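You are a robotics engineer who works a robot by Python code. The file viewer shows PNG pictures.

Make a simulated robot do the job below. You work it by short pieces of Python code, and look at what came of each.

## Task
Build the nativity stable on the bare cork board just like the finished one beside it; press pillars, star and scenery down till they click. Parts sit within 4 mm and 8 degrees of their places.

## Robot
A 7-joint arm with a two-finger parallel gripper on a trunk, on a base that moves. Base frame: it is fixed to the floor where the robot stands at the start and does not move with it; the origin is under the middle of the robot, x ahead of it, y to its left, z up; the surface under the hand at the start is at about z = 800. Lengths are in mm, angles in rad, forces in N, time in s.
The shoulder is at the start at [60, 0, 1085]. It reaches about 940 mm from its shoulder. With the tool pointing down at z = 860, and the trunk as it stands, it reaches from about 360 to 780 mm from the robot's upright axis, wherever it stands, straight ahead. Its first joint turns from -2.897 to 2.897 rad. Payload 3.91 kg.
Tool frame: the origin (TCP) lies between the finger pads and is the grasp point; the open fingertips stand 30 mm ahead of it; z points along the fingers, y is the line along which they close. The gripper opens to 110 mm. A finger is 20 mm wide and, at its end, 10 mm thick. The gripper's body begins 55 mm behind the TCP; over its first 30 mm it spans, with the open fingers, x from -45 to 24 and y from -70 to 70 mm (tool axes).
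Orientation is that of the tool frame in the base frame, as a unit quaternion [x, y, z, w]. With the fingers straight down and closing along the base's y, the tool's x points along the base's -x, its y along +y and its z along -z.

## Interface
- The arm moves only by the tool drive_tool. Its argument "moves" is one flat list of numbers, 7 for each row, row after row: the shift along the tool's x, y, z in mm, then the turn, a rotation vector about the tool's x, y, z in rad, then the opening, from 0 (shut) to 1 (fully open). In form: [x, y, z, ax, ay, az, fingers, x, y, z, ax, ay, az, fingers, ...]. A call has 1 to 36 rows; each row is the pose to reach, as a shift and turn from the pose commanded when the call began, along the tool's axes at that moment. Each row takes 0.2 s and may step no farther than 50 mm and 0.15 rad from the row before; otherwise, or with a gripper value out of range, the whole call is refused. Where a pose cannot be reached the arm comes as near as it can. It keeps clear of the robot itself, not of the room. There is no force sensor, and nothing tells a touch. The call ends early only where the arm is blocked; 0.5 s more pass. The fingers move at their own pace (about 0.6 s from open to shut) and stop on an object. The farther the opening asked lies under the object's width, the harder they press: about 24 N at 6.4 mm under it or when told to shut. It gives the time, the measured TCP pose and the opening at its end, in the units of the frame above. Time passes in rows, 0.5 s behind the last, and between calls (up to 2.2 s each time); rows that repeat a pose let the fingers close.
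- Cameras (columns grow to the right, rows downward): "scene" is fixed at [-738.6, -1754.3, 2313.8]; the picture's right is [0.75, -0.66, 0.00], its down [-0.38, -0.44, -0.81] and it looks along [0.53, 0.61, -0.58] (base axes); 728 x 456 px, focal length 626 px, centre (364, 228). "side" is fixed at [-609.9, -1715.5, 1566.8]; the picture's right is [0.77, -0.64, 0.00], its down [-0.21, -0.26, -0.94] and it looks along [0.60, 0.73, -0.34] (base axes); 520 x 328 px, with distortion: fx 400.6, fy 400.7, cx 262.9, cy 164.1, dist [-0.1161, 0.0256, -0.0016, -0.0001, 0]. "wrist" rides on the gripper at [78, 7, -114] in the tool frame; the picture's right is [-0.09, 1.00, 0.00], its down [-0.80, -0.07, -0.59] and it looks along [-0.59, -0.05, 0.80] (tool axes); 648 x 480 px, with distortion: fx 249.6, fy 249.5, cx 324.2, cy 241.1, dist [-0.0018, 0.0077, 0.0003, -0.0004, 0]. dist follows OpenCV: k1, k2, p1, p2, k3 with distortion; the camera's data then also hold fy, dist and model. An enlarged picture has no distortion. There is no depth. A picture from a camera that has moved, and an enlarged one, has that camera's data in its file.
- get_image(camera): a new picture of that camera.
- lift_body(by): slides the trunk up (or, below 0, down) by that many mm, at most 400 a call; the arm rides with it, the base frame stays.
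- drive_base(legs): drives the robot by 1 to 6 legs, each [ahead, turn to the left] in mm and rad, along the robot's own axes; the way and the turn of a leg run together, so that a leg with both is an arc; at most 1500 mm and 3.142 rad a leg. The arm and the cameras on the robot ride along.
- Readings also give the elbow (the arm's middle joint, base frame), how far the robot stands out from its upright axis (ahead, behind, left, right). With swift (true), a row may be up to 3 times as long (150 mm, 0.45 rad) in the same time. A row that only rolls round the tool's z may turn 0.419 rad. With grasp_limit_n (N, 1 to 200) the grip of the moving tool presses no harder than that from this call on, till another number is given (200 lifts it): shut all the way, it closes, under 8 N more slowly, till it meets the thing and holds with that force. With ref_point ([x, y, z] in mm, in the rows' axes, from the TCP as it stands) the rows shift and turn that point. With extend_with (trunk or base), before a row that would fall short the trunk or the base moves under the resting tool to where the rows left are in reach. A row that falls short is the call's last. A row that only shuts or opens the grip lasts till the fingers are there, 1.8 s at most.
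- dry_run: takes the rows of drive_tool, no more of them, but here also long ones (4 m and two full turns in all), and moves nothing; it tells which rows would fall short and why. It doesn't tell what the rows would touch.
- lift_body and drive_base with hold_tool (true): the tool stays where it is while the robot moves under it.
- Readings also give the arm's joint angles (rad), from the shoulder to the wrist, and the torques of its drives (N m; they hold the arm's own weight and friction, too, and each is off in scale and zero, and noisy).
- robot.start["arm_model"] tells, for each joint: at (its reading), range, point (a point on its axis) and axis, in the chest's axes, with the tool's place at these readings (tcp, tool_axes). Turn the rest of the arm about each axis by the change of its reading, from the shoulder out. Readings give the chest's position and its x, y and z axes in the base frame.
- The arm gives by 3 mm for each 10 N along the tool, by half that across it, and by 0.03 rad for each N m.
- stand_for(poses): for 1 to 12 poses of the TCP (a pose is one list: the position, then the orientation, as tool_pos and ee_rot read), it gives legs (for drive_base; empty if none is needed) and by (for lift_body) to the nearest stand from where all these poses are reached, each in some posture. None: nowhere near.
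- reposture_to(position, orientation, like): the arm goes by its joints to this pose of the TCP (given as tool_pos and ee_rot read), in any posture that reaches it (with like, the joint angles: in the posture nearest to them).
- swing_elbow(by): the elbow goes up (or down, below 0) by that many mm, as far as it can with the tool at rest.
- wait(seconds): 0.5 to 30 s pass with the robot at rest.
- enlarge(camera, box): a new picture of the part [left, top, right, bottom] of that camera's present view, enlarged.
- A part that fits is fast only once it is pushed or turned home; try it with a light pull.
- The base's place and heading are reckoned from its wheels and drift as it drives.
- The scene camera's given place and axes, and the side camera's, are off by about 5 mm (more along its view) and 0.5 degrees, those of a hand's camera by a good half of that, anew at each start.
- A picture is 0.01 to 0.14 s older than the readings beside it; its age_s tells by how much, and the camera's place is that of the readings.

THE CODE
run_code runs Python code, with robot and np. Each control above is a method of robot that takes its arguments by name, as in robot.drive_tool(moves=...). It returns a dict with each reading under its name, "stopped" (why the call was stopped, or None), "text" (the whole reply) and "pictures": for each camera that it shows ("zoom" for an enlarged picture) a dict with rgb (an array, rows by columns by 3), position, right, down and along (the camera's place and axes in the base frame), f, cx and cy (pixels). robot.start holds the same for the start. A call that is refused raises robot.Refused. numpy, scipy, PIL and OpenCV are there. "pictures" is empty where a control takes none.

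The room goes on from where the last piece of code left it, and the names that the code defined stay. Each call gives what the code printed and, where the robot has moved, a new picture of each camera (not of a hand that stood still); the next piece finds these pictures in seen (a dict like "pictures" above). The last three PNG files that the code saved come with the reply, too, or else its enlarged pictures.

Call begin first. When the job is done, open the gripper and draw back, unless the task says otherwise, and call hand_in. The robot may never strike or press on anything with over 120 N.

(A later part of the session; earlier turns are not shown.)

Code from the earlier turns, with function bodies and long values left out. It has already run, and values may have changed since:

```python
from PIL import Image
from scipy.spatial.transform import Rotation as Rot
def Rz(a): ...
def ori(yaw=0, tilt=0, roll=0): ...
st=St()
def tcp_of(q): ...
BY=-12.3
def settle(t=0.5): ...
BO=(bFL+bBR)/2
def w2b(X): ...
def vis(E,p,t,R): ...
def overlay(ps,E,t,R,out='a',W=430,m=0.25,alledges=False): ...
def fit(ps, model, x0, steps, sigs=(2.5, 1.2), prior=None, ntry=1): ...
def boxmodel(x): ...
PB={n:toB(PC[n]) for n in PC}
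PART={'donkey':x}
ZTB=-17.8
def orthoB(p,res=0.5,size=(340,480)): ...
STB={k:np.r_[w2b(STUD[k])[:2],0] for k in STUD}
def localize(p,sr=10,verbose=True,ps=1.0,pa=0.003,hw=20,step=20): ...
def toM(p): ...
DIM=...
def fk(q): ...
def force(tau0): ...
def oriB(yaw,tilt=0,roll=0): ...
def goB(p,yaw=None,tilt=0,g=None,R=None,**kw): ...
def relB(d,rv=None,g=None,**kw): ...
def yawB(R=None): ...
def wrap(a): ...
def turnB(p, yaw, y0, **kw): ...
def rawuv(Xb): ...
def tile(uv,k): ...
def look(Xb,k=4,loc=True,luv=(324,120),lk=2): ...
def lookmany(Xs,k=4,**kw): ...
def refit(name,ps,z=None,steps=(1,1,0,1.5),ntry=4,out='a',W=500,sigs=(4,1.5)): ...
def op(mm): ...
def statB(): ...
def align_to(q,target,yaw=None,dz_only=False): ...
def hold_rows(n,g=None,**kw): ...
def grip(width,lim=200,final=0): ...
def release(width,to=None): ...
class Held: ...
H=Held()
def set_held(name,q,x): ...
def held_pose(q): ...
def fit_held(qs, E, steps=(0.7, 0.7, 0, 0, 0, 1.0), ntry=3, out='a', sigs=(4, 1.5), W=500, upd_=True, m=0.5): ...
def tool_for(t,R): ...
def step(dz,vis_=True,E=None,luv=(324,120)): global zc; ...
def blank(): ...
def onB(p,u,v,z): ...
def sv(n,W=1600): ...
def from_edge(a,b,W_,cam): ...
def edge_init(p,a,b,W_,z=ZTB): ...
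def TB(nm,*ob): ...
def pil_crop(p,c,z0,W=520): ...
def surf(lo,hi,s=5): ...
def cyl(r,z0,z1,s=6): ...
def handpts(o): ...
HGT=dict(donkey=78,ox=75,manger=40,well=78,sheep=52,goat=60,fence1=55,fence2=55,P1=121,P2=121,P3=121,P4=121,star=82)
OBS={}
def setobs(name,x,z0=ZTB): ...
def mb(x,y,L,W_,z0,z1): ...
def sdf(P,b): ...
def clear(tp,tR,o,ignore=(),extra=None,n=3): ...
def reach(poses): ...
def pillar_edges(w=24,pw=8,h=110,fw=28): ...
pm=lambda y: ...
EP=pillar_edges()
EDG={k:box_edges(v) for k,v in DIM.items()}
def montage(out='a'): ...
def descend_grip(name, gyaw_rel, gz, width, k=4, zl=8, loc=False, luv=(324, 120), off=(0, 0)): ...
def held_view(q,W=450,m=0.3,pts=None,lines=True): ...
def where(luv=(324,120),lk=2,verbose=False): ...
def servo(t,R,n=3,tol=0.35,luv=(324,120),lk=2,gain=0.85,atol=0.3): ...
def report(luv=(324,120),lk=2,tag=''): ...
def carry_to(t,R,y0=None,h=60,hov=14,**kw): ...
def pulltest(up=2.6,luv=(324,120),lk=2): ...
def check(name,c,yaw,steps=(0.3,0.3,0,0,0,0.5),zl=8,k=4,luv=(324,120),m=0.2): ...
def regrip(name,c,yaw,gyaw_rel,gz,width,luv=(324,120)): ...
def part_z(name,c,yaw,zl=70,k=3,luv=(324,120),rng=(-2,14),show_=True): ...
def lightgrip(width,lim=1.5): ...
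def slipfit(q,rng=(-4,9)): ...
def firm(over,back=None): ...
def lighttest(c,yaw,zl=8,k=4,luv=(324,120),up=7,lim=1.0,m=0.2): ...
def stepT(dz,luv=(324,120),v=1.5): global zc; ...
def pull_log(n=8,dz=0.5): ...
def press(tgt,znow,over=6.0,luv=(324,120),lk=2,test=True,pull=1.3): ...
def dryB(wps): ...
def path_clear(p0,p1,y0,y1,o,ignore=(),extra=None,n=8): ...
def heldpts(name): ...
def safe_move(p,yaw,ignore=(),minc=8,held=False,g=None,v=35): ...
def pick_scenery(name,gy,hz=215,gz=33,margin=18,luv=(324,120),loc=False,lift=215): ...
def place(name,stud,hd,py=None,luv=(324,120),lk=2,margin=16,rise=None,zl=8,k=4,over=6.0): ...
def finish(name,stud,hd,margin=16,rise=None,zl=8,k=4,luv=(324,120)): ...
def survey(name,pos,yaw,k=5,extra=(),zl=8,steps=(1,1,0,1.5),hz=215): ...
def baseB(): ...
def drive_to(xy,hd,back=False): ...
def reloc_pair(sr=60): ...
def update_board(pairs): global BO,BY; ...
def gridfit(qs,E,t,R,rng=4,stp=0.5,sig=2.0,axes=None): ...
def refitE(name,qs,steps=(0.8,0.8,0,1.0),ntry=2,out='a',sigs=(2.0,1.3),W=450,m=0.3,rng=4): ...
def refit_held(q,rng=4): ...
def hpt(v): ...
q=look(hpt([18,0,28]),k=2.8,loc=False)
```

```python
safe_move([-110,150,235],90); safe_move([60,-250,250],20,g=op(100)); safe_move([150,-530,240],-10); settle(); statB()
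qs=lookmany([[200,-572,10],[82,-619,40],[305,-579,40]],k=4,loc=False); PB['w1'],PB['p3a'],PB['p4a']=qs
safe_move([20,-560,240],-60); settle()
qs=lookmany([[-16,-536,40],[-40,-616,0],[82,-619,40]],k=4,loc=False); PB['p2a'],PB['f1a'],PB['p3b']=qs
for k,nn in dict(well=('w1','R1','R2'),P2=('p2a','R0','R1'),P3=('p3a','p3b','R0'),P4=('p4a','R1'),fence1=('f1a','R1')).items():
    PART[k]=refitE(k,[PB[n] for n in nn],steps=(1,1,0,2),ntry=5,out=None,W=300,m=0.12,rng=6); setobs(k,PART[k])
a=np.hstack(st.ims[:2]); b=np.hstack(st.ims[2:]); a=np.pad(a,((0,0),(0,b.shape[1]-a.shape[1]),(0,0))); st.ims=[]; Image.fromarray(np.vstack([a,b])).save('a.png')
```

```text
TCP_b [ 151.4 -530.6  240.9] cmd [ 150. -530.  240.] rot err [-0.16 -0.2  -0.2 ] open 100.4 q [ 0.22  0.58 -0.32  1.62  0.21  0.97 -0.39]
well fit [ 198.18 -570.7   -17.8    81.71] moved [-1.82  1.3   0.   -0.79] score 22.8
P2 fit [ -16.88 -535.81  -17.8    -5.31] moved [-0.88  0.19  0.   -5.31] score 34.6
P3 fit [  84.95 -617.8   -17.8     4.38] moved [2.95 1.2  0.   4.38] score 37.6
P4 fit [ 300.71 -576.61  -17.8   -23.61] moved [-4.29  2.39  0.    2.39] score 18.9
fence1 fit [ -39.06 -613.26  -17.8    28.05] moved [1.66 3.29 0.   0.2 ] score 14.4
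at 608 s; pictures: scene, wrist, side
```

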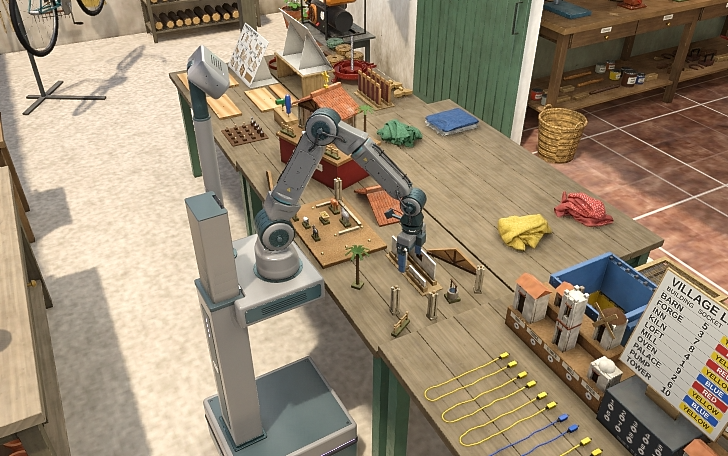

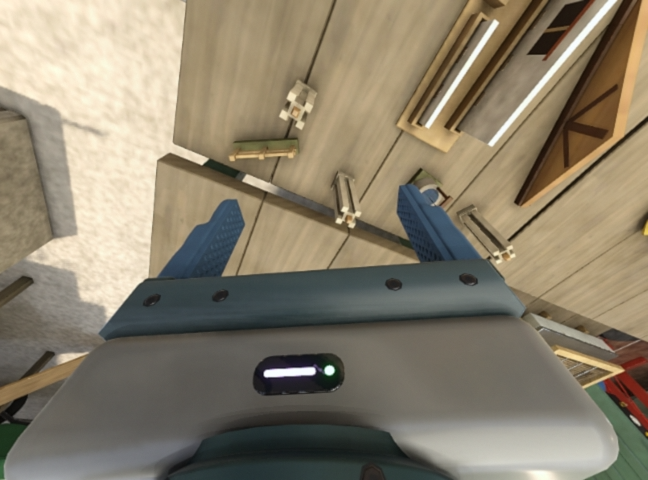

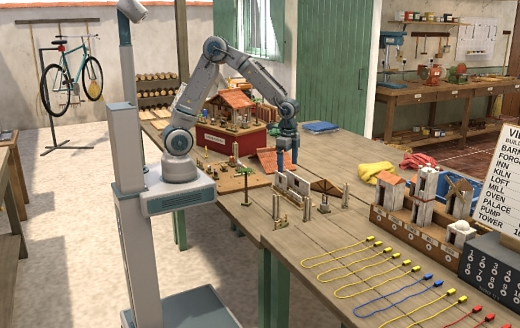

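View /workdir/runs/start0/a.png

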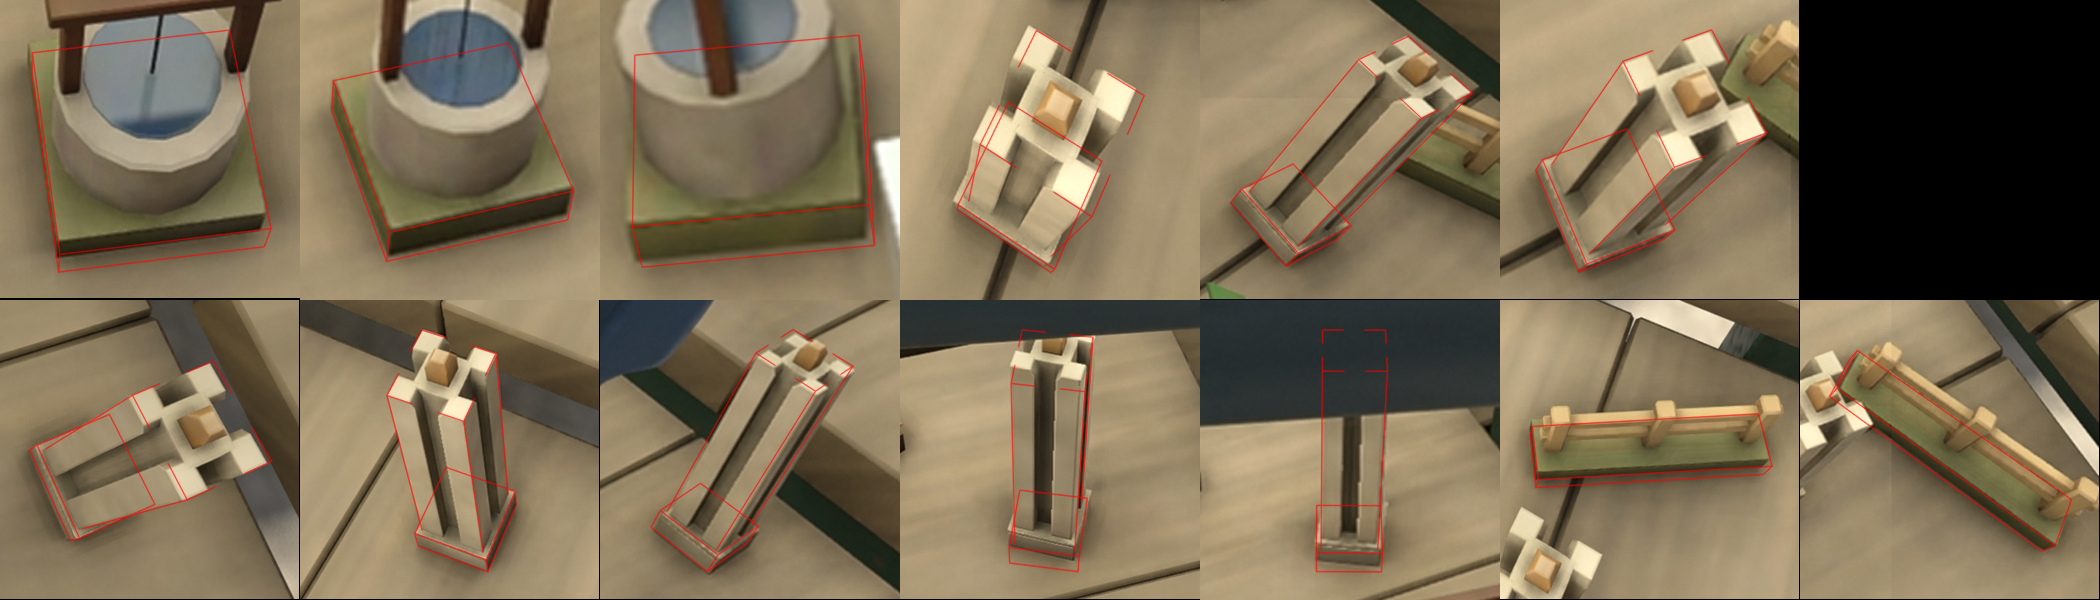

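```python
for k,nn in dict(well=('w1',),P2=('p2a',),P3=('p3a','p3b'),P4=('p4a',),fence1=('f1a',)).items():
    PART[k]=refitE(k,[PB[n] for n in nn],steps=(1,1,0,2),ntry=5,out=None,W=300,m=0.12,rng=7); setobs(k,PART[k])
montage('b')
def pick_scenery(name,gy,hz=215,gz=33,margin=18,luv=(324,120),loc=False,lift=215,k=3.5,zl=8,hov=12):
    x=PART[name]; w_=WID.get(name,DIM[name][1]); rel=round(wrap(gy-x[3])/90)*90
    p0=w2b(st.cp); safe_move([p0[0],p0[1],max(hz,p0[2])],st.yaw)
    safe_move([x[0],x[1],hz],gy,g=op(w_+margin))
    safe_move([x[0],x[1],ZTB+30+HGT[name]+hov],gy,ignore=(name,),v=20)
    q=descend_grip(name,rel,gz,w_,loc=loc,luv=luv,k=k,zl=zl); st.yaw=gy+wrap(yawB()-gy)
    relB([0,0,12],v=4); relB([0,0,60],v=15); settle()
    q=look(w2b(st.p)-[0,0,gz-zl],loc=False,k=k); print('slip',round(slipfit(q,(-3,3)),1)); st.ims=st.ims[-2:]+[held_view(q)]
    p0=w2b(st.cp); goB([p0[0],p0[1],lift],v=25); montage(); statB()
WID=dict(P1=24,P2=24,P3=24,P4=24)
pick_scenery('well',-98,margin=20)
```

```text
well fit [ 201.23 -570.54  -17.8    82.51] moved [3.06 0.15 0.   0.81] score 8.6
P2 fit [ -15.08 -536.23  -17.8    -4.6 ] moved [ 1.8  -0.42  0.    0.71] score 12.5
P3 fit [  84.93 -617.9   -17.8     3.64] moved [-0.02 -0.1   0.   -0.74] score 26.3
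P4 fit [ 304.92 -576.87  -17.8   -18.73] moved [ 4.21 -0.26  0.    4.88] score 9.4
fence1 fit [ -37.56 -615.67  -17.8    27.89] moved [ 1.5  -2.4   0.   -0.16] score 8.1
well fit [ 201.76 -571.    -17.8    82.51] moved [ 0.53 -0.46  0.    0.  ] score 5.4
align [ -0.    0.5 -87.6] 0.72
well fit [ 202.58 -570.99  -17.8    82.51] moved [ 1.35 -0.45  0.    0.  ] score 4.8
align [ 0.6 -0.  -2.5] -0.19
grip: opening 43.7
well fit [ 202.66 -571.36  -17.8    82.77] moved [ 0.07 -0.37  0.    0.  ] score 5.1
in tool [ 0.96 -0.1  31.72]
slip 0.3
TCP_b [ 202.5 -570.9  215.5] cmd [ 201.8 -570.1  215. ] rot err [-0.25 -0.04  0.19] open 43.7 q [ 0.1   0.83 -0.62  1.36  0.5   1.1   0.95]
at 623 s; pictures: scene, wrist, side, b.png, a.png
```

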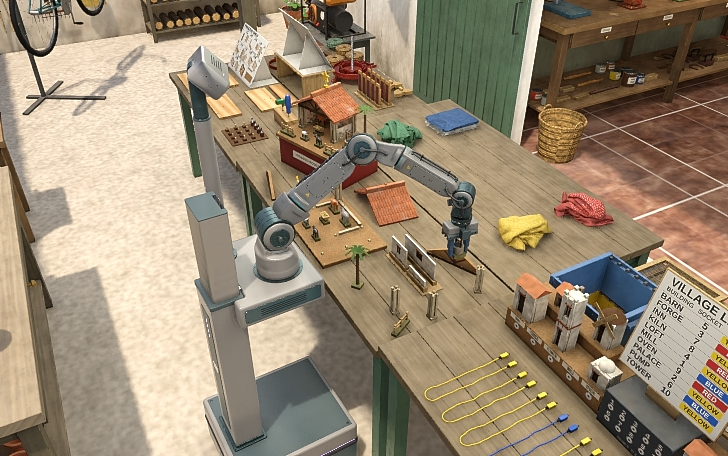

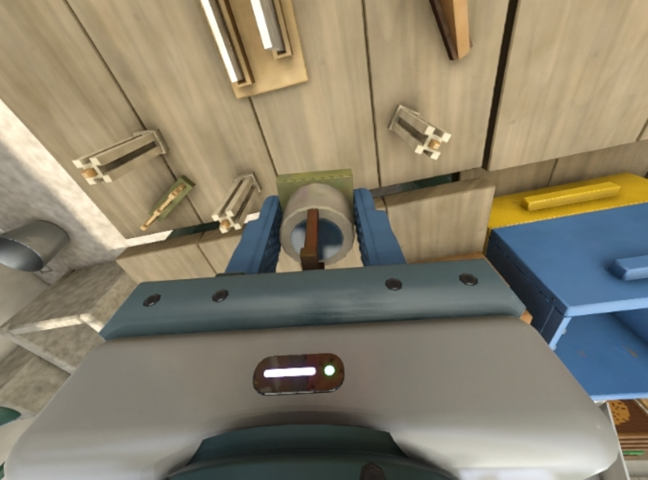

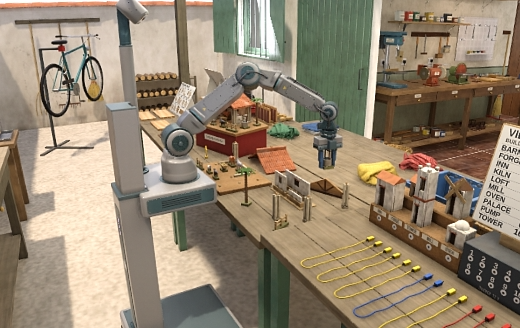

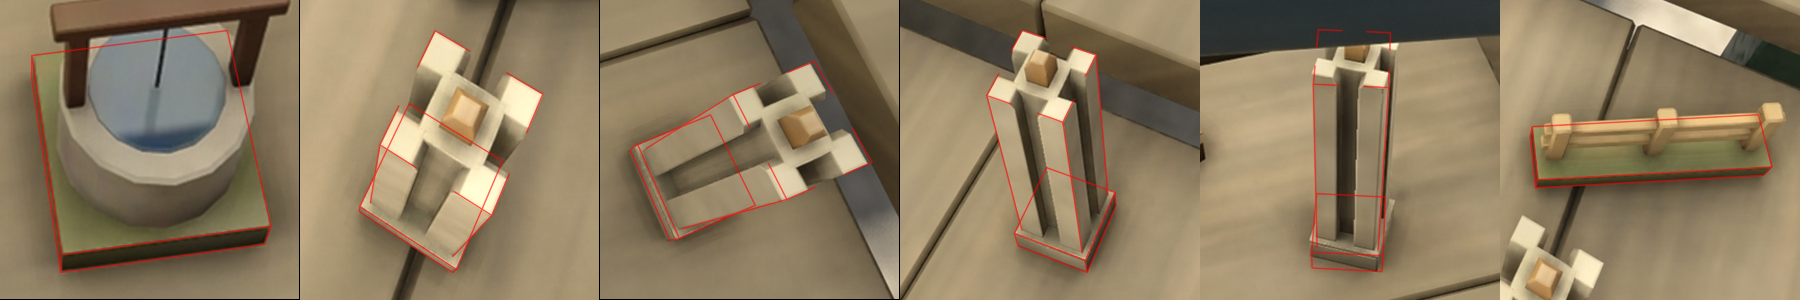

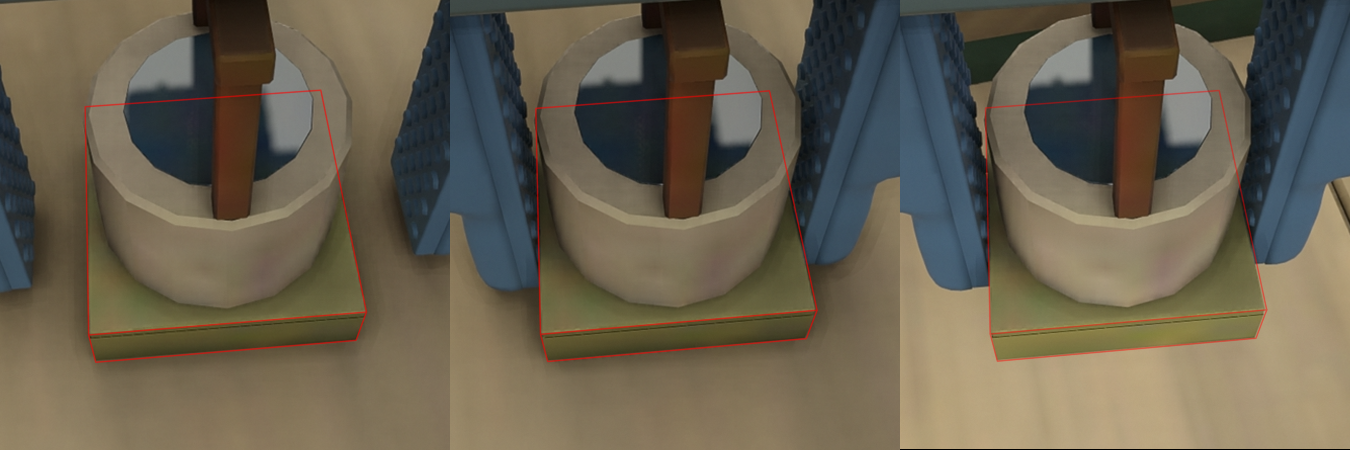

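```python
H.t[2]=32.2
safe_move([150,-330,230],-95,held=True)
print(place('well','well',90,py=-90,over=4.3,k=3.5))
```

```text
clear [('goat', 63.4), ('donkey', 64.1), ('sills', 74.2)]
  n 127 error [ 0.98  2.02 -2.47] [ 0.13 -0.02  0.27]
  n 121 error [-0.05  0.06 -0.18] [ 0.14 -0.04 -0.22]
engaged part [  -9.77 -149.16    4.35] rpy [ 0.03  0.17 90.22] open 43.7 n 107
pressed part [ -10.02 -149.51    0.21] rpy [ 0.15 -0.12 90.21] open 43.7 n 98
   F [0.9 0.3 8.6]
pulled  part [ -10.01 -149.5     0.22] rpy [ 0.18 -0.11 90.19] open 43.7 n 98
   pull F -1.1, rose 0.01 -> CLICKED
   F [1.  0.7 8.1]
   rest F [-2.2  1.3  5.3]
loc n 97 res mm 0.04 d [-1.86 -0.37 -0.45] [0.08 0.07 0.02]
slip -0.1
released: opening 59.6
loc n 234 res mm 0.03 d [-2.26 -0.49 -0.43] [-0.03 -0.01 -0.06]
well off its place by [-0.05 -0.01  0.    0.    0.    0.02] score 5.9
True
at 647 s; pictures: scene, wrist, side, a.png
```

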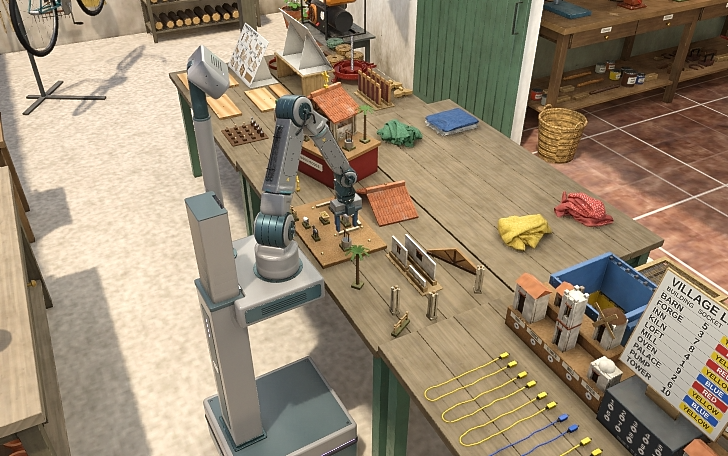

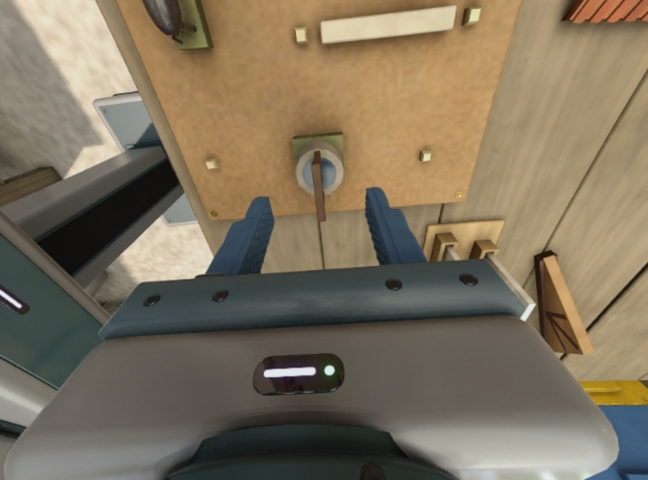

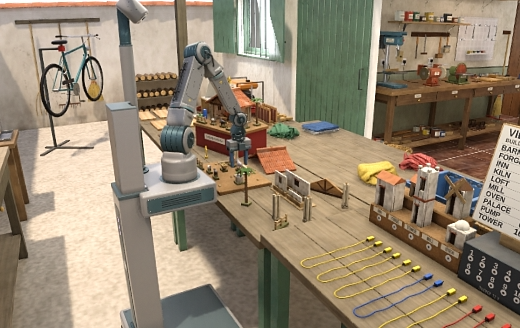

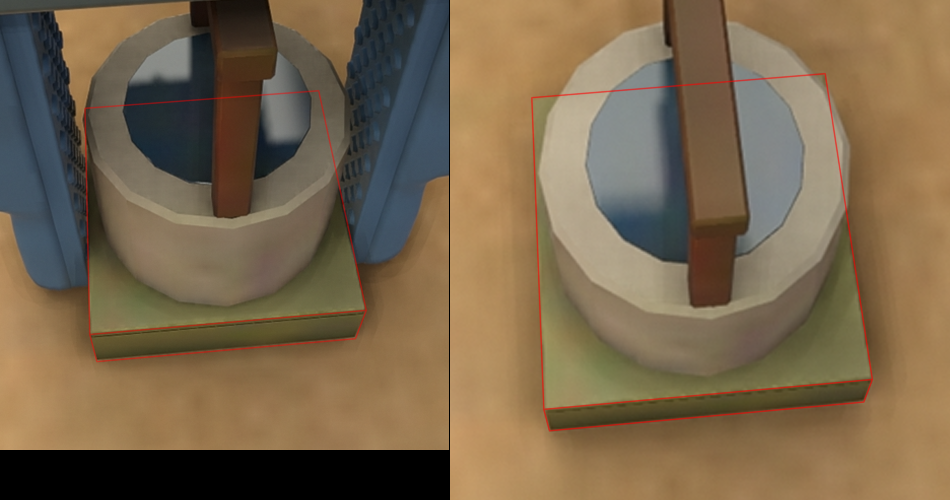

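```python
safe_move([-10,-150,250],-90); pairs=[reloc_pair(10)]; update_board(pairs)
pick_scenery('P2',-94.6,hz=250,gz=95,margin=24,lift=290,k=3,zl=60,hov=15)
```

```text
loc n 284 res mm 0.03 d [-0.48 -0.11 -0.75] [ 0.01  0.12 -0.04]
loc n 284 res mm 0.03 d [ 0.01  0.   -0.  ] [-0.  0.  0.]
[[ -0.02   -0.118 -12.719]]
[[513.983 -83.947 818.469]] was [513.547 -83.957 817.723] -12.759733578943573
P2 fit [ -15.29 -535.31  -17.8    -4.6 ] moved [-0.21  0.92  0.    0.  ] score 11.6
align [ -0.6   2.5 -70.4] -0.1
P2 fit [ -15.6 -535.7  -17.8   -4.6] moved [-0.52  0.53  0.    0.  ] score 9.1
align [-1.1 -0.7 -3.2] -0.03
grip: opening 24.0
P2 fit [ -16.9  -537.41  -17.8    -4.61] moved [-1.3  -1.71  0.    0.  ] score 11.3
in tool [-2.25 -0.05 95.03]
slip 2.7
TCP_b [ -15.4 -534.3  290.5] cmd [ -16.8 -534.5  290. ] rot err [ 0.23 -0.12  0.2 ] open 24.0 q [-0.23  0.26 -0.96  2.08  0.27  0.93  0.81]
at 665 s; pictures: scene, wrist, side, a.png
```

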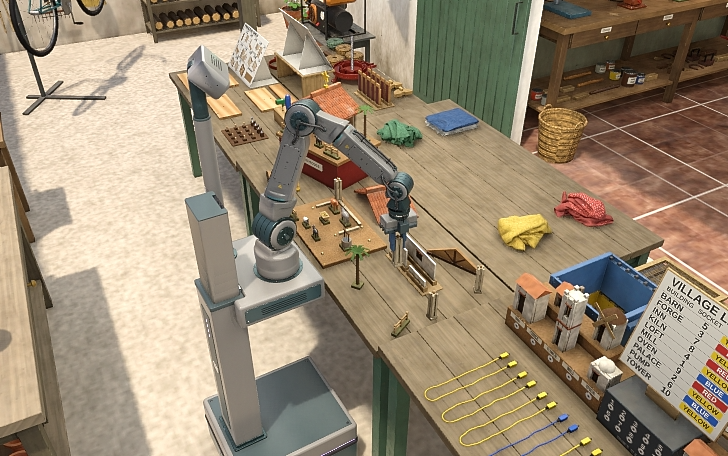

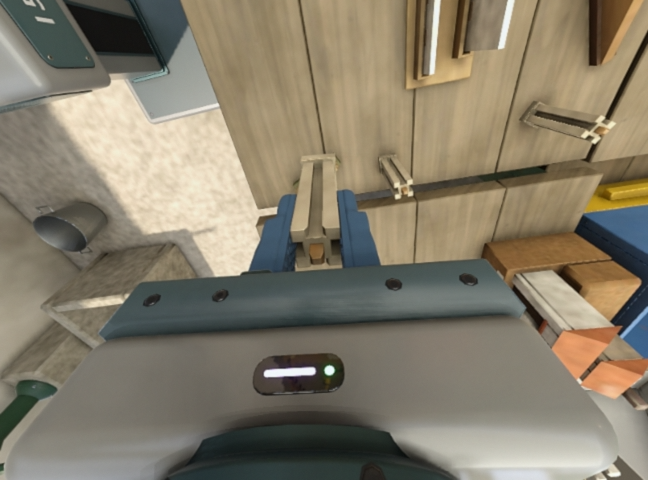

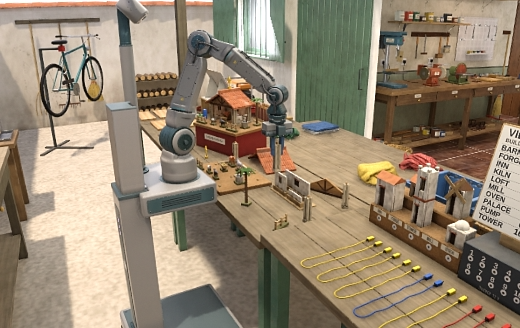

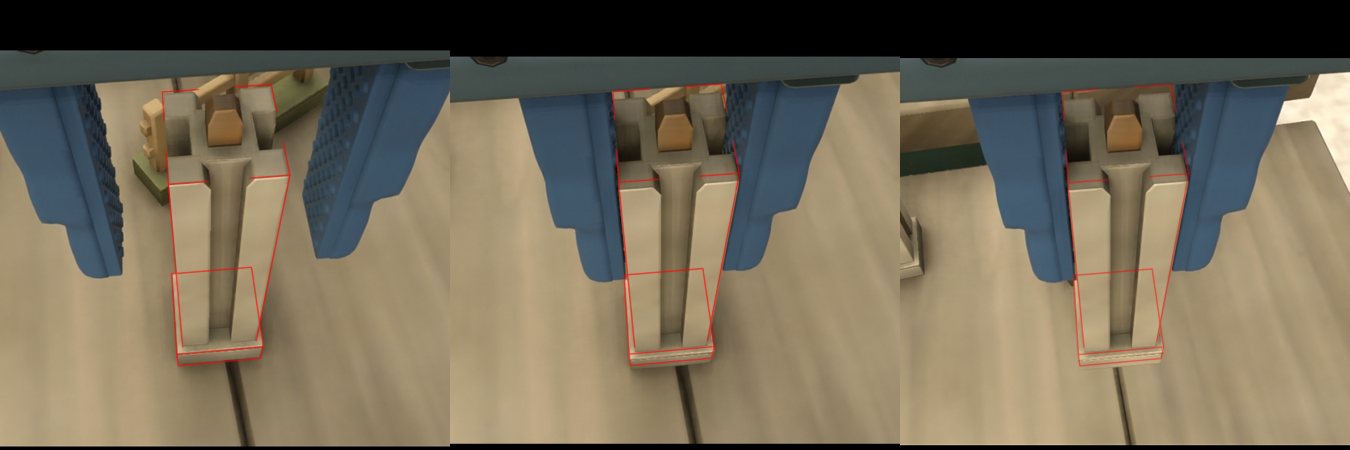

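```python
def near_edges(E,q,t,R):
    cl=R.T@(q['position']-t); ax=int(abs(cl[1])>abs(cl[0])); sg=np.sign(cl[ax])
    return E[(E[:,0,ax]*sg>0)&(E[:,1,ax]*sg>0)]
pb=[]
for e in EP[12:]:
    if abs(e[0][2]-e[1][2])<1: e2=e.copy(); e2[:2,2]=12; e2[3]=e2[2]; pb.append(e2)
EP2=np.vstack([EP,np.array(pb)])
for k in('P1','P2','P3','P4'): EDG[k]=EP2
def refit_pillar(q):
    H.E=EP2; H.t[1]=0; t,R=held_pose(q); tp,tR=tcp_of(q); E=near_edges(EP2,q,t,R)
    o=gridfit([q],E,t,R,rng=3,stp=0.15,axes=[tR[:,0],tR[:,2]],sig=1.3); H.t=H.t+tR.T@o; print('held now',H.t.round(2))
H.t[0]=0
q=look(hpt([0,0,35]),k=3.5,loc=False); refit_pillar(q); st.ims=[held_view(q,700,0.05)]; montage()
```

```text
held now [-1.65  0.   96.83]
at 665 s; pictures: a.png
```

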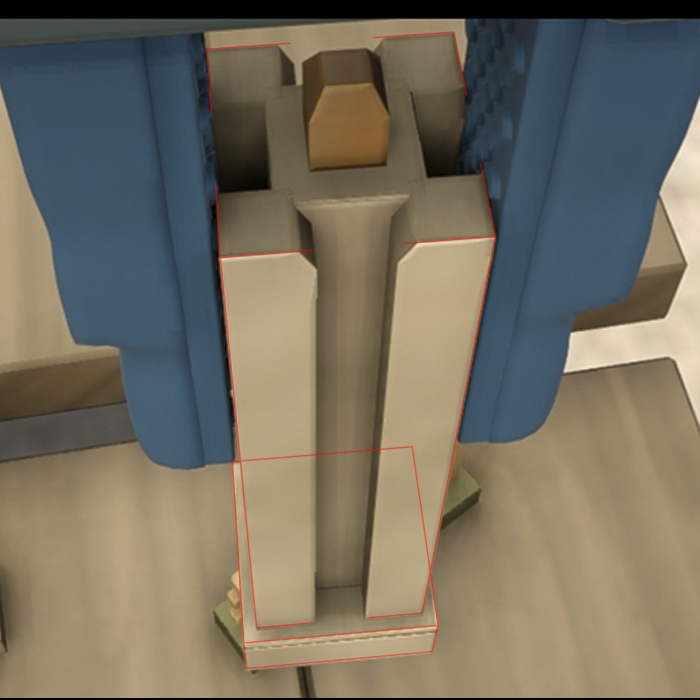

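```python
BO[2]=817.7
safe_move([20,-200,290],-40,held=True)
print(place('P2','pFL',90,py=0,over=6,k=3,zl=60,margin=20,rise=60))
```

```text
clear [('ox', 48.8), ('sills', 57.3), ('manger', 59.4)]
  n 112 error [-0.48  1.25 -3.07] [-0.05  0.09  0.14]
  n 108 error [ 0.17 -0.5   1.42] [0.03 0.13 0.13]
  n 113 error [ 0.57  0.56 -0.23] [ 0.44 -0.11 -0.38]
engaged part [-14.79 159.07   4.33] rpy [ 0.15  0.4  90.36] open 24.0 n 101
pressed part [-14.54 159.88  -0.59] rpy [-0.03  0.21 90.37] open 24.0 n 100
   F [0.3 0.7 7.1]
pulled  part [-14.86 160.15   1.19] rpy [ 0.12  0.41 90.37] open 24.0 n 101
   pull F 0.1, rose 1.79 -> NOT SURE
   F [0.9 0.9 5.7]
   rest F [0.5 0.7 1.6]
loc n 102 res mm 0.05 d [-0.08 -0.35 -0.16] [-0.17 -0.01 -0.19]
slip 0.2
False
at 687 s; pictures: scene, wrist, side, a.png
```

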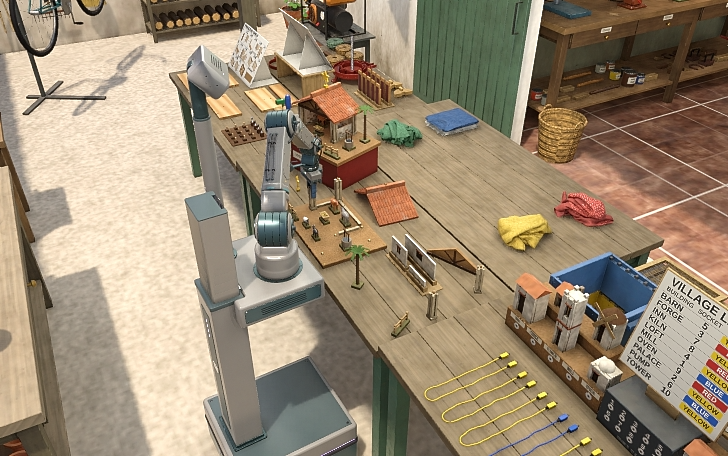

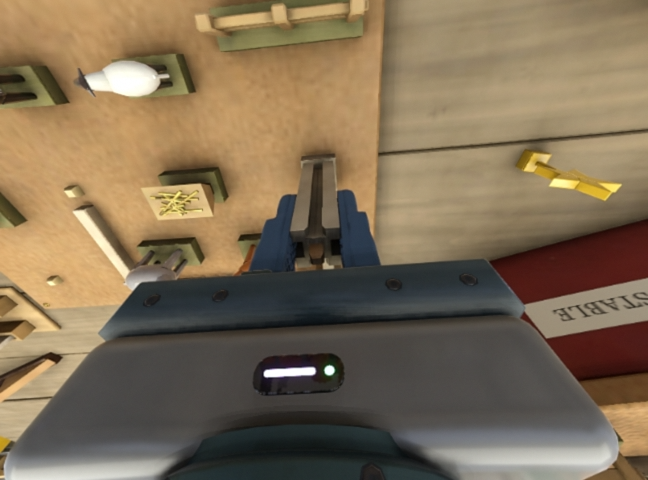

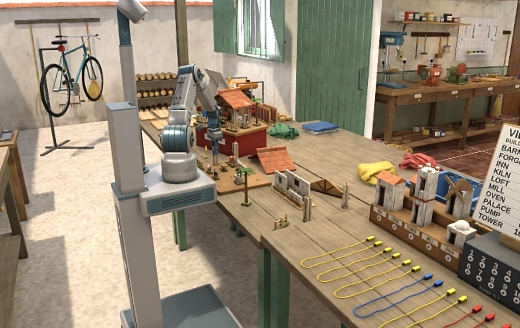

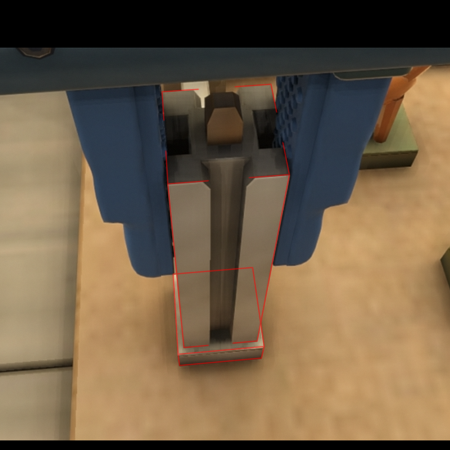

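```python
def trial(over,tgt,luv=(324,120)):
    # lift clear, come down to the seat plus 'over', then pull in steps
    t,R=held_pose(where(luv)); relB([0,0,tgt[2]+4-t[2]],v=1.5); settle(); t,R=held_pose(where(luv)); tau=st.tau.copy(); c0=w2b(st.cp)[2]-t[2]
    relB([(tgt[0]-t[0])*.5,(tgt[1]-t[1])*.5,zs-over-t[2]],v=1.0); settle(1.0); Fp=force(tau); t1,_=held_pose(where(luv))
    relB([0,0,over-1.0],v=1.0); out=[]
    for i in range(9):
        settle(); t2,_=held_pose(where(luv)); out.append((round(float(w2b(st.cp)[2]-c0-zs),1),round(float(t2[2]-t1[2]),2),round(float(force(tau)[2]),1)))
        if t2[2]-t1[2]>0.8: break
        relB([0,0,0.6],v=1)
    print('press',Fp.round(1),'seat',t1.round(2),out)
zs=-0.59
for ov in(11,3,6,1.5,9): trial(ov,STB['pFL'])
blank()
```

```text
press [ 0.6  1.8 15.4] seat [-14.78 160.26  -0.67] [(-1.0, 0.05, 1.6), (-0.4, 0.23, 1.3), (0.2, 0.27, 1.1), (0.8, 0.74, -0.3), (1.4, 1.07, -0.2)]
press [0.9 0.2 4.5] seat [-14.82 160.1   -0.53] [(-1.0, -0.02, 2.6), (-0.4, -0.03, 0.3), (0.2, -0.05, 0.5), (0.8, -0.07, -1.6), (1.4, -0.06, -2.7), (2.0, -0.05, -3.6), (2.6, 2.63, -0.5)]
press [0.5 0.1 7.7] seat [-15.08 160.41  -0.67] [(-1.0, 0.12, 0.1), (-0.4, 0.04, 0.3), (0.2, 0.68, 0.1), (0.8, 0.7, -0.4), (1.4, 1.9, -0.1)]
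press [-0.1  0.5  2.1] seat [-14.55 159.92  -0.62] [(-1.0, -0.01, 2.3), (-0.4, 0.01, 0.9), (0.2, -0.03, 0.9), (0.8, 0.73, 0.5), (1.4, 0.7, -0.0), (2.0, 1.22, 0.2)]
press [-0.  -0.1 14.2] seat [-15.1  160.12  -0.55] [(-1.0, -0.02, 0.9), (-0.4, -0.05, 1.1), (0.2, -0.04, -0.4), (0.8, -0.04, -2.5), (1.4, -0.02, -2.7), (2.0, 2.66, 0.4)]
at 740 s; pictures: scene, wrist, side, a.png
```

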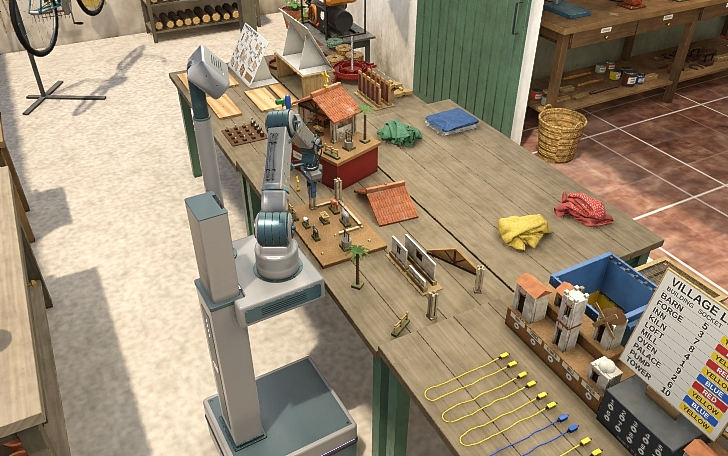

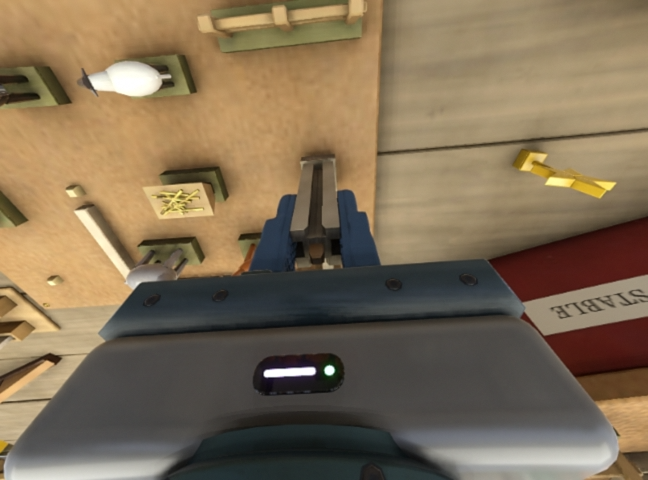

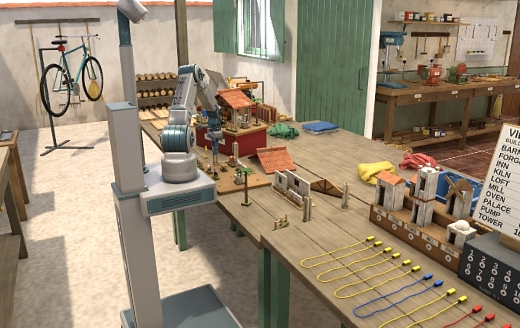

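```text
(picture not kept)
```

```python
def holdtest(luv=(324,120),up=1.5,n=3):
    settle(); t1,R1=held_pose(where(luv)); tau=st.tau.copy(); out=[]
    for i in range(n):
        relB([0,0,up/n],v=1); settle()
    t2,R2=held_pose(where(luv)); rose=t2[2]-t1[2]; Fz=force(tau)[2]
    print('holdtest at',t1.round(2),Rot.from_matrix(R1).as_euler('xyz',degrees=True).round(2),'rose %.2f F %.1f'%(rose,Fz),'HOLDS' if rose<0.35 else 'LOOSE')
    relB([0,0,-up],v=0.75); settle(); return rose<0.35
tgt=STB['pFL']
for off in((0,1.2),(1.2,0)):
    t,R=held_pose(where()); relB([0,0,4-t[2]],v=1.5); settle(); t,R=held_pose(where()); tau=st.tau.copy()
    relB([tgt[0]+off[0]-t[0],tgt[1]+off[1]-t[1],zs-6-t[2]],v=1.0); settle(); print('pressed',force(tau).round(1)); report()
    relB([0,0,5.7],v=1.0); holdtest(up=1.8); relB([0,0,-1.5],v=1); report()
    release(24,34); settle(1); 
    q=check('P2',tgt,90,steps=(0.3,0.3,0,0,0,0.5),zl=70,k=3)
    regrip('P2',tgt,90,-90,95,24); holdtest(); zs=0
st.ims=[]; blank()
```

```text
pressed [-1.1 -1.2  9.5]
 part [-14.78 160.39  -0.73] rpy [ 0.53  0.25 90.27] open 24.0 n 102
holdtest at [-14.82 160.38  -0.65] [ 0.46  0.2  90.33] rose 0.71 F -1.4 LOOSE
 part [-14.81 160.41  -0.68] rpy [ 0.4   0.18 90.34] open 24.0 n 99
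released: opening 34.2
loc n 93 res mm 0.05 d [-0.76  0.7  -0.51] [-0.04 -0.18 -0.03]
P2 off its place by [0.14 0.36 0.   0.   0.   0.16] score 12.4
align [-0.36  0.75 -3.44] 0.19
align [ 0.51 -0.06  0.25] 0.16
in tool [-0.32  0.18 94.58]
grip: opening 23.6
gripped part [-15.24 160.28   0.43] rpy [ 0.03  0.03 89.97] open 23.6 n 101
holdtest at [-15.24 160.28   0.43] [ 0.05  0.02 89.97] rose 0.01 F -2.5 HOLDS
pressed [-1.4  3.   7.1]
 part [-14.92 160.03   0.28] rpy [ 0.2  -0.01 89.95] open 23.6 n 101
holdtest at [-14.91 160.02   0.4 ] [ 0.37 -0.03 89.95] rose 1.27 F -3.1 LOOSE
 part [-14.9  160.02   0.26] rpy [ 0.11  0.1  89.93] open 23.6 n 100
released: opening 33.9
loc n 97 res mm 0.05 d [0.14 0.15 0.03] [ 0.07 -0.   -0.04]
P2 off its place by [ 0.11 -0.16  0.    0.    0.    0.35] score 12.3
align [-0.21  0.18 -2.83] -0.26
align [ 0.17  0.26 -0.23] 0.25
in tool [-1.25  0.58 95.25]
grip: opening 23.6
gripped part [-15.2  160.68  -0.13] rpy [ 0.04 -0.11 90.02] open 23.6 n 97
holdtest at [-15.21 160.7   -0.08] [ 0.05 -0.11 90.02] rose -0.03 F -3.4 HOLDS
at 791 s; pictures: scene, wrist, side, a.png
```

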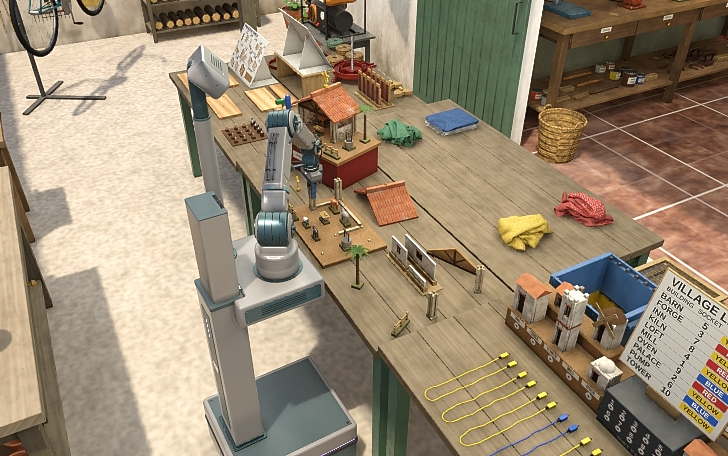

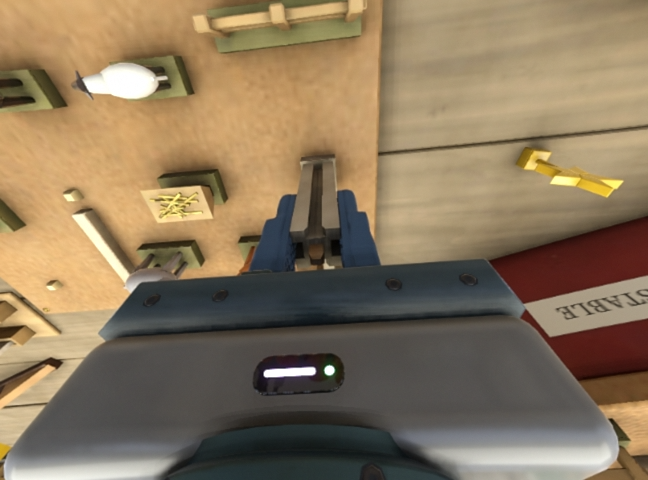

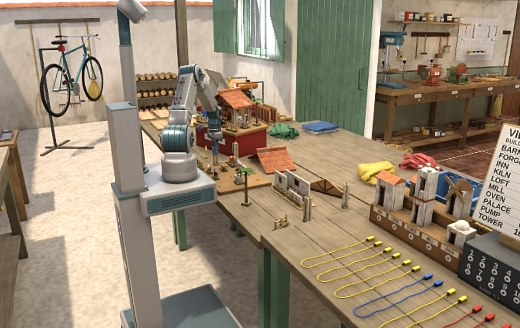

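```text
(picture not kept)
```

```python
for i in range(2):
    tau=st.tau.copy(); relB([0,0,-9],v=1.5); settle(); print('pressed',force(tau).round(1)); relB([0,0,7.5],v=1); settle(); relB([0,0,1.5],v=0.5); holdtest()
for d in([0,1,0],[1,0,0],[0,-2,0]):
    tau=st.tau.copy(); relB(d,v=0.5); settle(); print('side',force(tau).round(1)); report(); relB(-np.array(d),v=0.5); holdtest()
blank()
```

```text
pressed [ 0.2  3.3 12.4]
holdtest at [-15.22 160.71  -0.05] [-0.02 -0.17 90.02] rose 0.00 F -2.9 HOLDS
pressed [ 1.9  1.5 11.3]
holdtest at [-15.23 160.7   -0.05] [ 0.   -0.14 90.01] rose -0.05 F -2.9 HOLDS
side [-4.8 -7.8  0.8]
 part [-15.24 160.68  -0.08] rpy [ 0.03 -0.01 90.01] open 23.6 n 99
holdtest at [-15.25 160.66  -0.09] [ 0.04 -0.01 90.01] rose 2.86 F 1.7 LOOSE
side [-2.9 -2.8  0. ]
 part [-14.96 160.35  -0.03] rpy [-0.14  0.13 90.02] open 23.6 n 100
holdtest at [-14.97 160.36  -0.01] [-0.16  0.13 90.02] rose 0.96 F -0.9 LOOSE
side [ 1.9  5.1 -0.9]
 part [-14.97 160.33  -0.08] rpy [-0.2  -0.37 90.04] open 23.6 n 97
holdtest at [-15.02 160.34   0.05] [-0.34 -0.17 90.02] rose 1.60 F 0.5 LOOSE
at 831 s; pictures: scene, wrist, side, a.png
```

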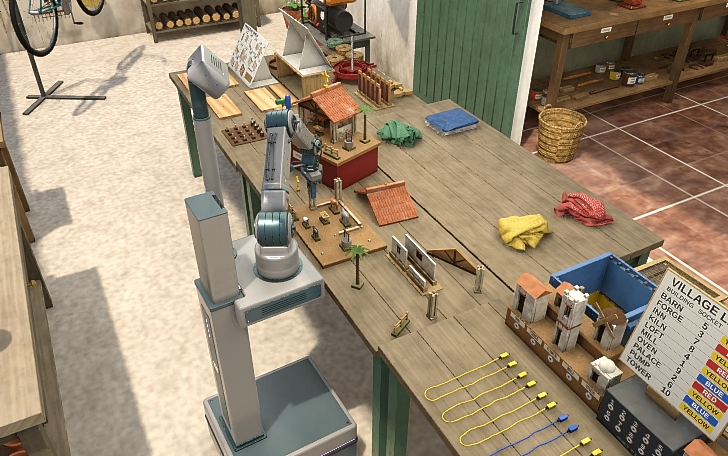

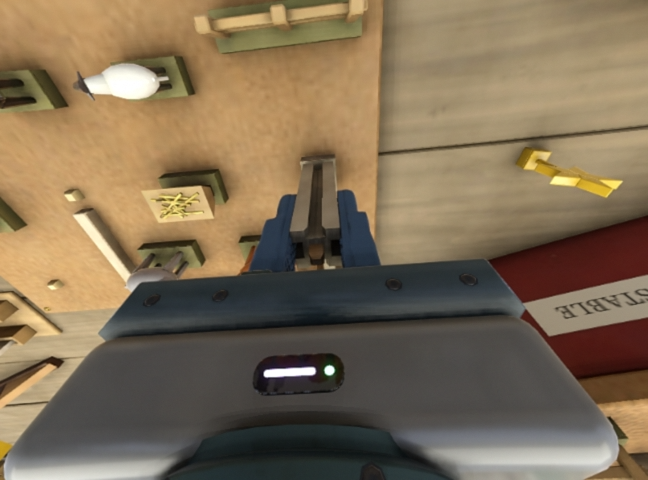

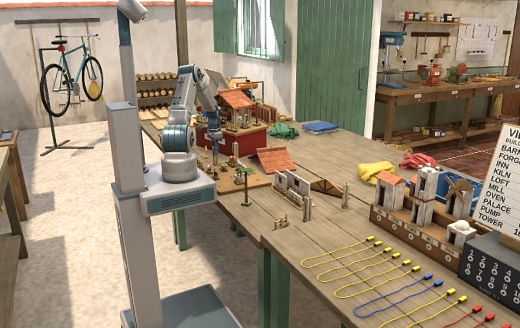

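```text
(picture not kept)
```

```python
def click(name,c,yaw,rel,gz,width,over=6,luv=(324,120),fresh=True,up=1.3,tries=3):
    for i in range(tries):
        if fresh or i:
            if st.open<width+3: release(width,width+10)
            regrip(name,c,yaw,rel,gz,width,luv)
        tau=st.tau.copy(); relB([0,0,-over],v=1.5); settle(); print('pressed',force(tau).round(1)); relB([0,0,over-1.5],v=1); settle(); relB([0,0,1.5],v=0.5)
        if holdtest(luv,up=up): print(name,'CLICKED'); relB([0,0,-0.7],v=1); return True
    return False
ok=click('P2',STB['pFL'],90,-90,95,24,over=7)
if ok:
    finish('P2','pFL',90,margin=20,rise=75,zl=70,k=3); st.yaw=yawB()
    c=STB['pBL']; safe_move([c[0],c[1],180],0,v=20); print(clear(c+[0,0,95],ori(0),44,('P1',)))
    safe_move([c[0],c[1],120],0,ignore=('P1',),v=12)
    ok=click('P1',c,0,0,95,24,over=8)
    if ok: finish('P1','pBL',0,margin=20,rise=75,zl=70,k=3)
```

```text
released: opening 34.3
align [-0.25 -0.71 -3.  ] 0.18
align [-0.7  -0.69  0.25] -0.32
in tool [-0.79  0.67 95.28]
grip: opening 23.5
gripped part [-15.13 160.63  -0.19] rpy [ 0.01 -0.16 90.02] open 23.5 n 100
pressed [1.5 1.8 9.9]
holdtest at [-15.13 160.76  -0.28] [ 0.04 -0.16 90.05] rose 0.06 F -2.8 HOLDS
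P2 CLICKED
released: opening 43.7
loc n 166 res mm 0.05 d [ 0.6  -0.11  0.  ] [ 0.01 -0.03 -0.1 ]
P2 off its place by [-0.05  0.04  0.    0.    0.    0.05] score 13.1
[('ox', 21.5), ('model', 26.6), ('sills', 53.0)]
align [ 0.09  0.14 -2.7 ] 0.14
align [-0.42  0.16 -0.04] -0.34
in tool [ 0.25  0.21 95.02]
grip: opening 23.8
gripped part [104.16 160.3   -0.14] rpy [ 0.01 -0.04  0.  ] open 23.8 n 30
pressed [2.2 2.3 8.7]
holdtest at [104.17 160.3   -0.21] [ 0.01 -0.01 -0.02] rose 0.06 F -3.1 HOLDS
P1 CLICKED
released: opening 43.8
loc n 54 res mm 0.07 d [-0.05 -0.59 -1.02] [-0.09  0.13  0.02]
P1 off its place by [0.08 0.22 0.   0.   0.   0.5 ] score 13.4
at 876 s; pictures: scene, wrist, side, a.png
```

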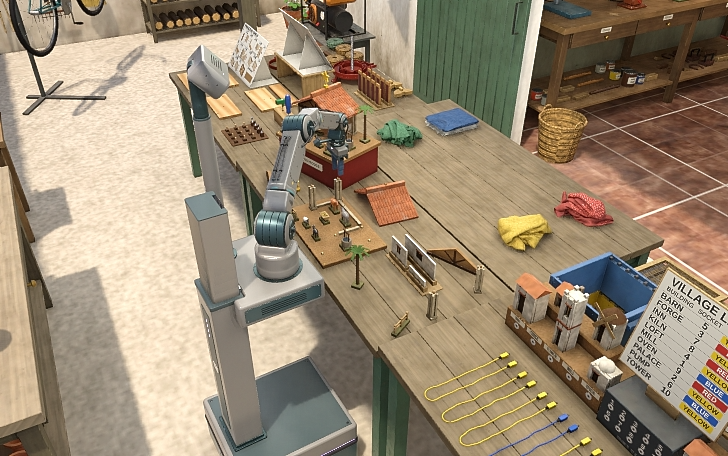

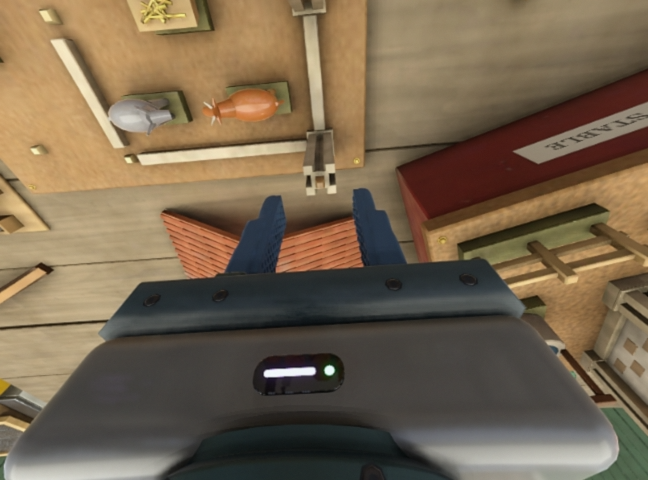

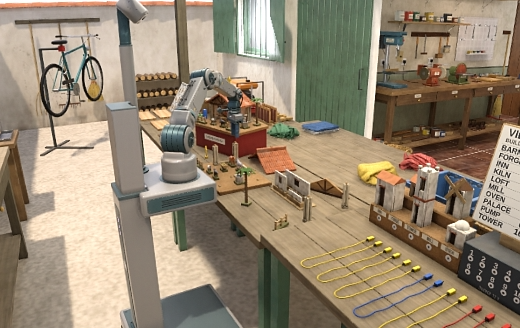

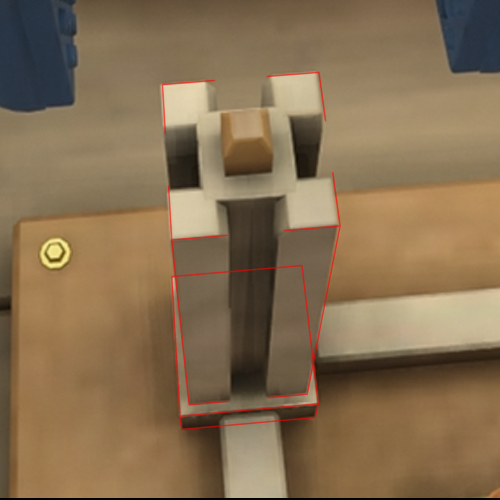

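```python
st.yaw=yawB(); c=STB['donkey']
safe_move([105,160,200],0); safe_move([c[0],c[1],200],90,g=op(46)); print(clear(c+[0,0,34],ori(90),46,('donkey','board','table')))
safe_move([c[0],c[1],60],90,ignore=('donkey',),v=15)
ok=click('donkey',c,90,0,34,28,over=5.5)
if ok: finish('donkey','donkey',90,margin=16)
```

```text
[('sills', 8.1), ('manger', 21.1), ('ox', 22.6)]
align [-0.08  0.63 -4.13] -0.26
align [-0.21  0.29 -0.13] 0.27
in tool [-0.24  0.21 34.15]
grip: opening 27.4
gripped part [57.7  -1.67 -0.47] rpy [-0.02  0.02 89.99] open 27.4 n 38
pressed [0.  0.2 9.3]
holdtest at [57.57 -1.5  -0.37] [-0.03  0.02 89.98] rose -0.02 F -1.9 HOLDS
donkey CLICKED
released: opening 43.8
loc n 137 res mm 0.04 d [-0.47  0.15  0.15] [ 0.03  0.13 -0.05]
donkey off its place by [-0.03  0.07  0.    0.    0.   -0.61] score 6.3
at 902 s; pictures: scene, wrist, side, a.png
```

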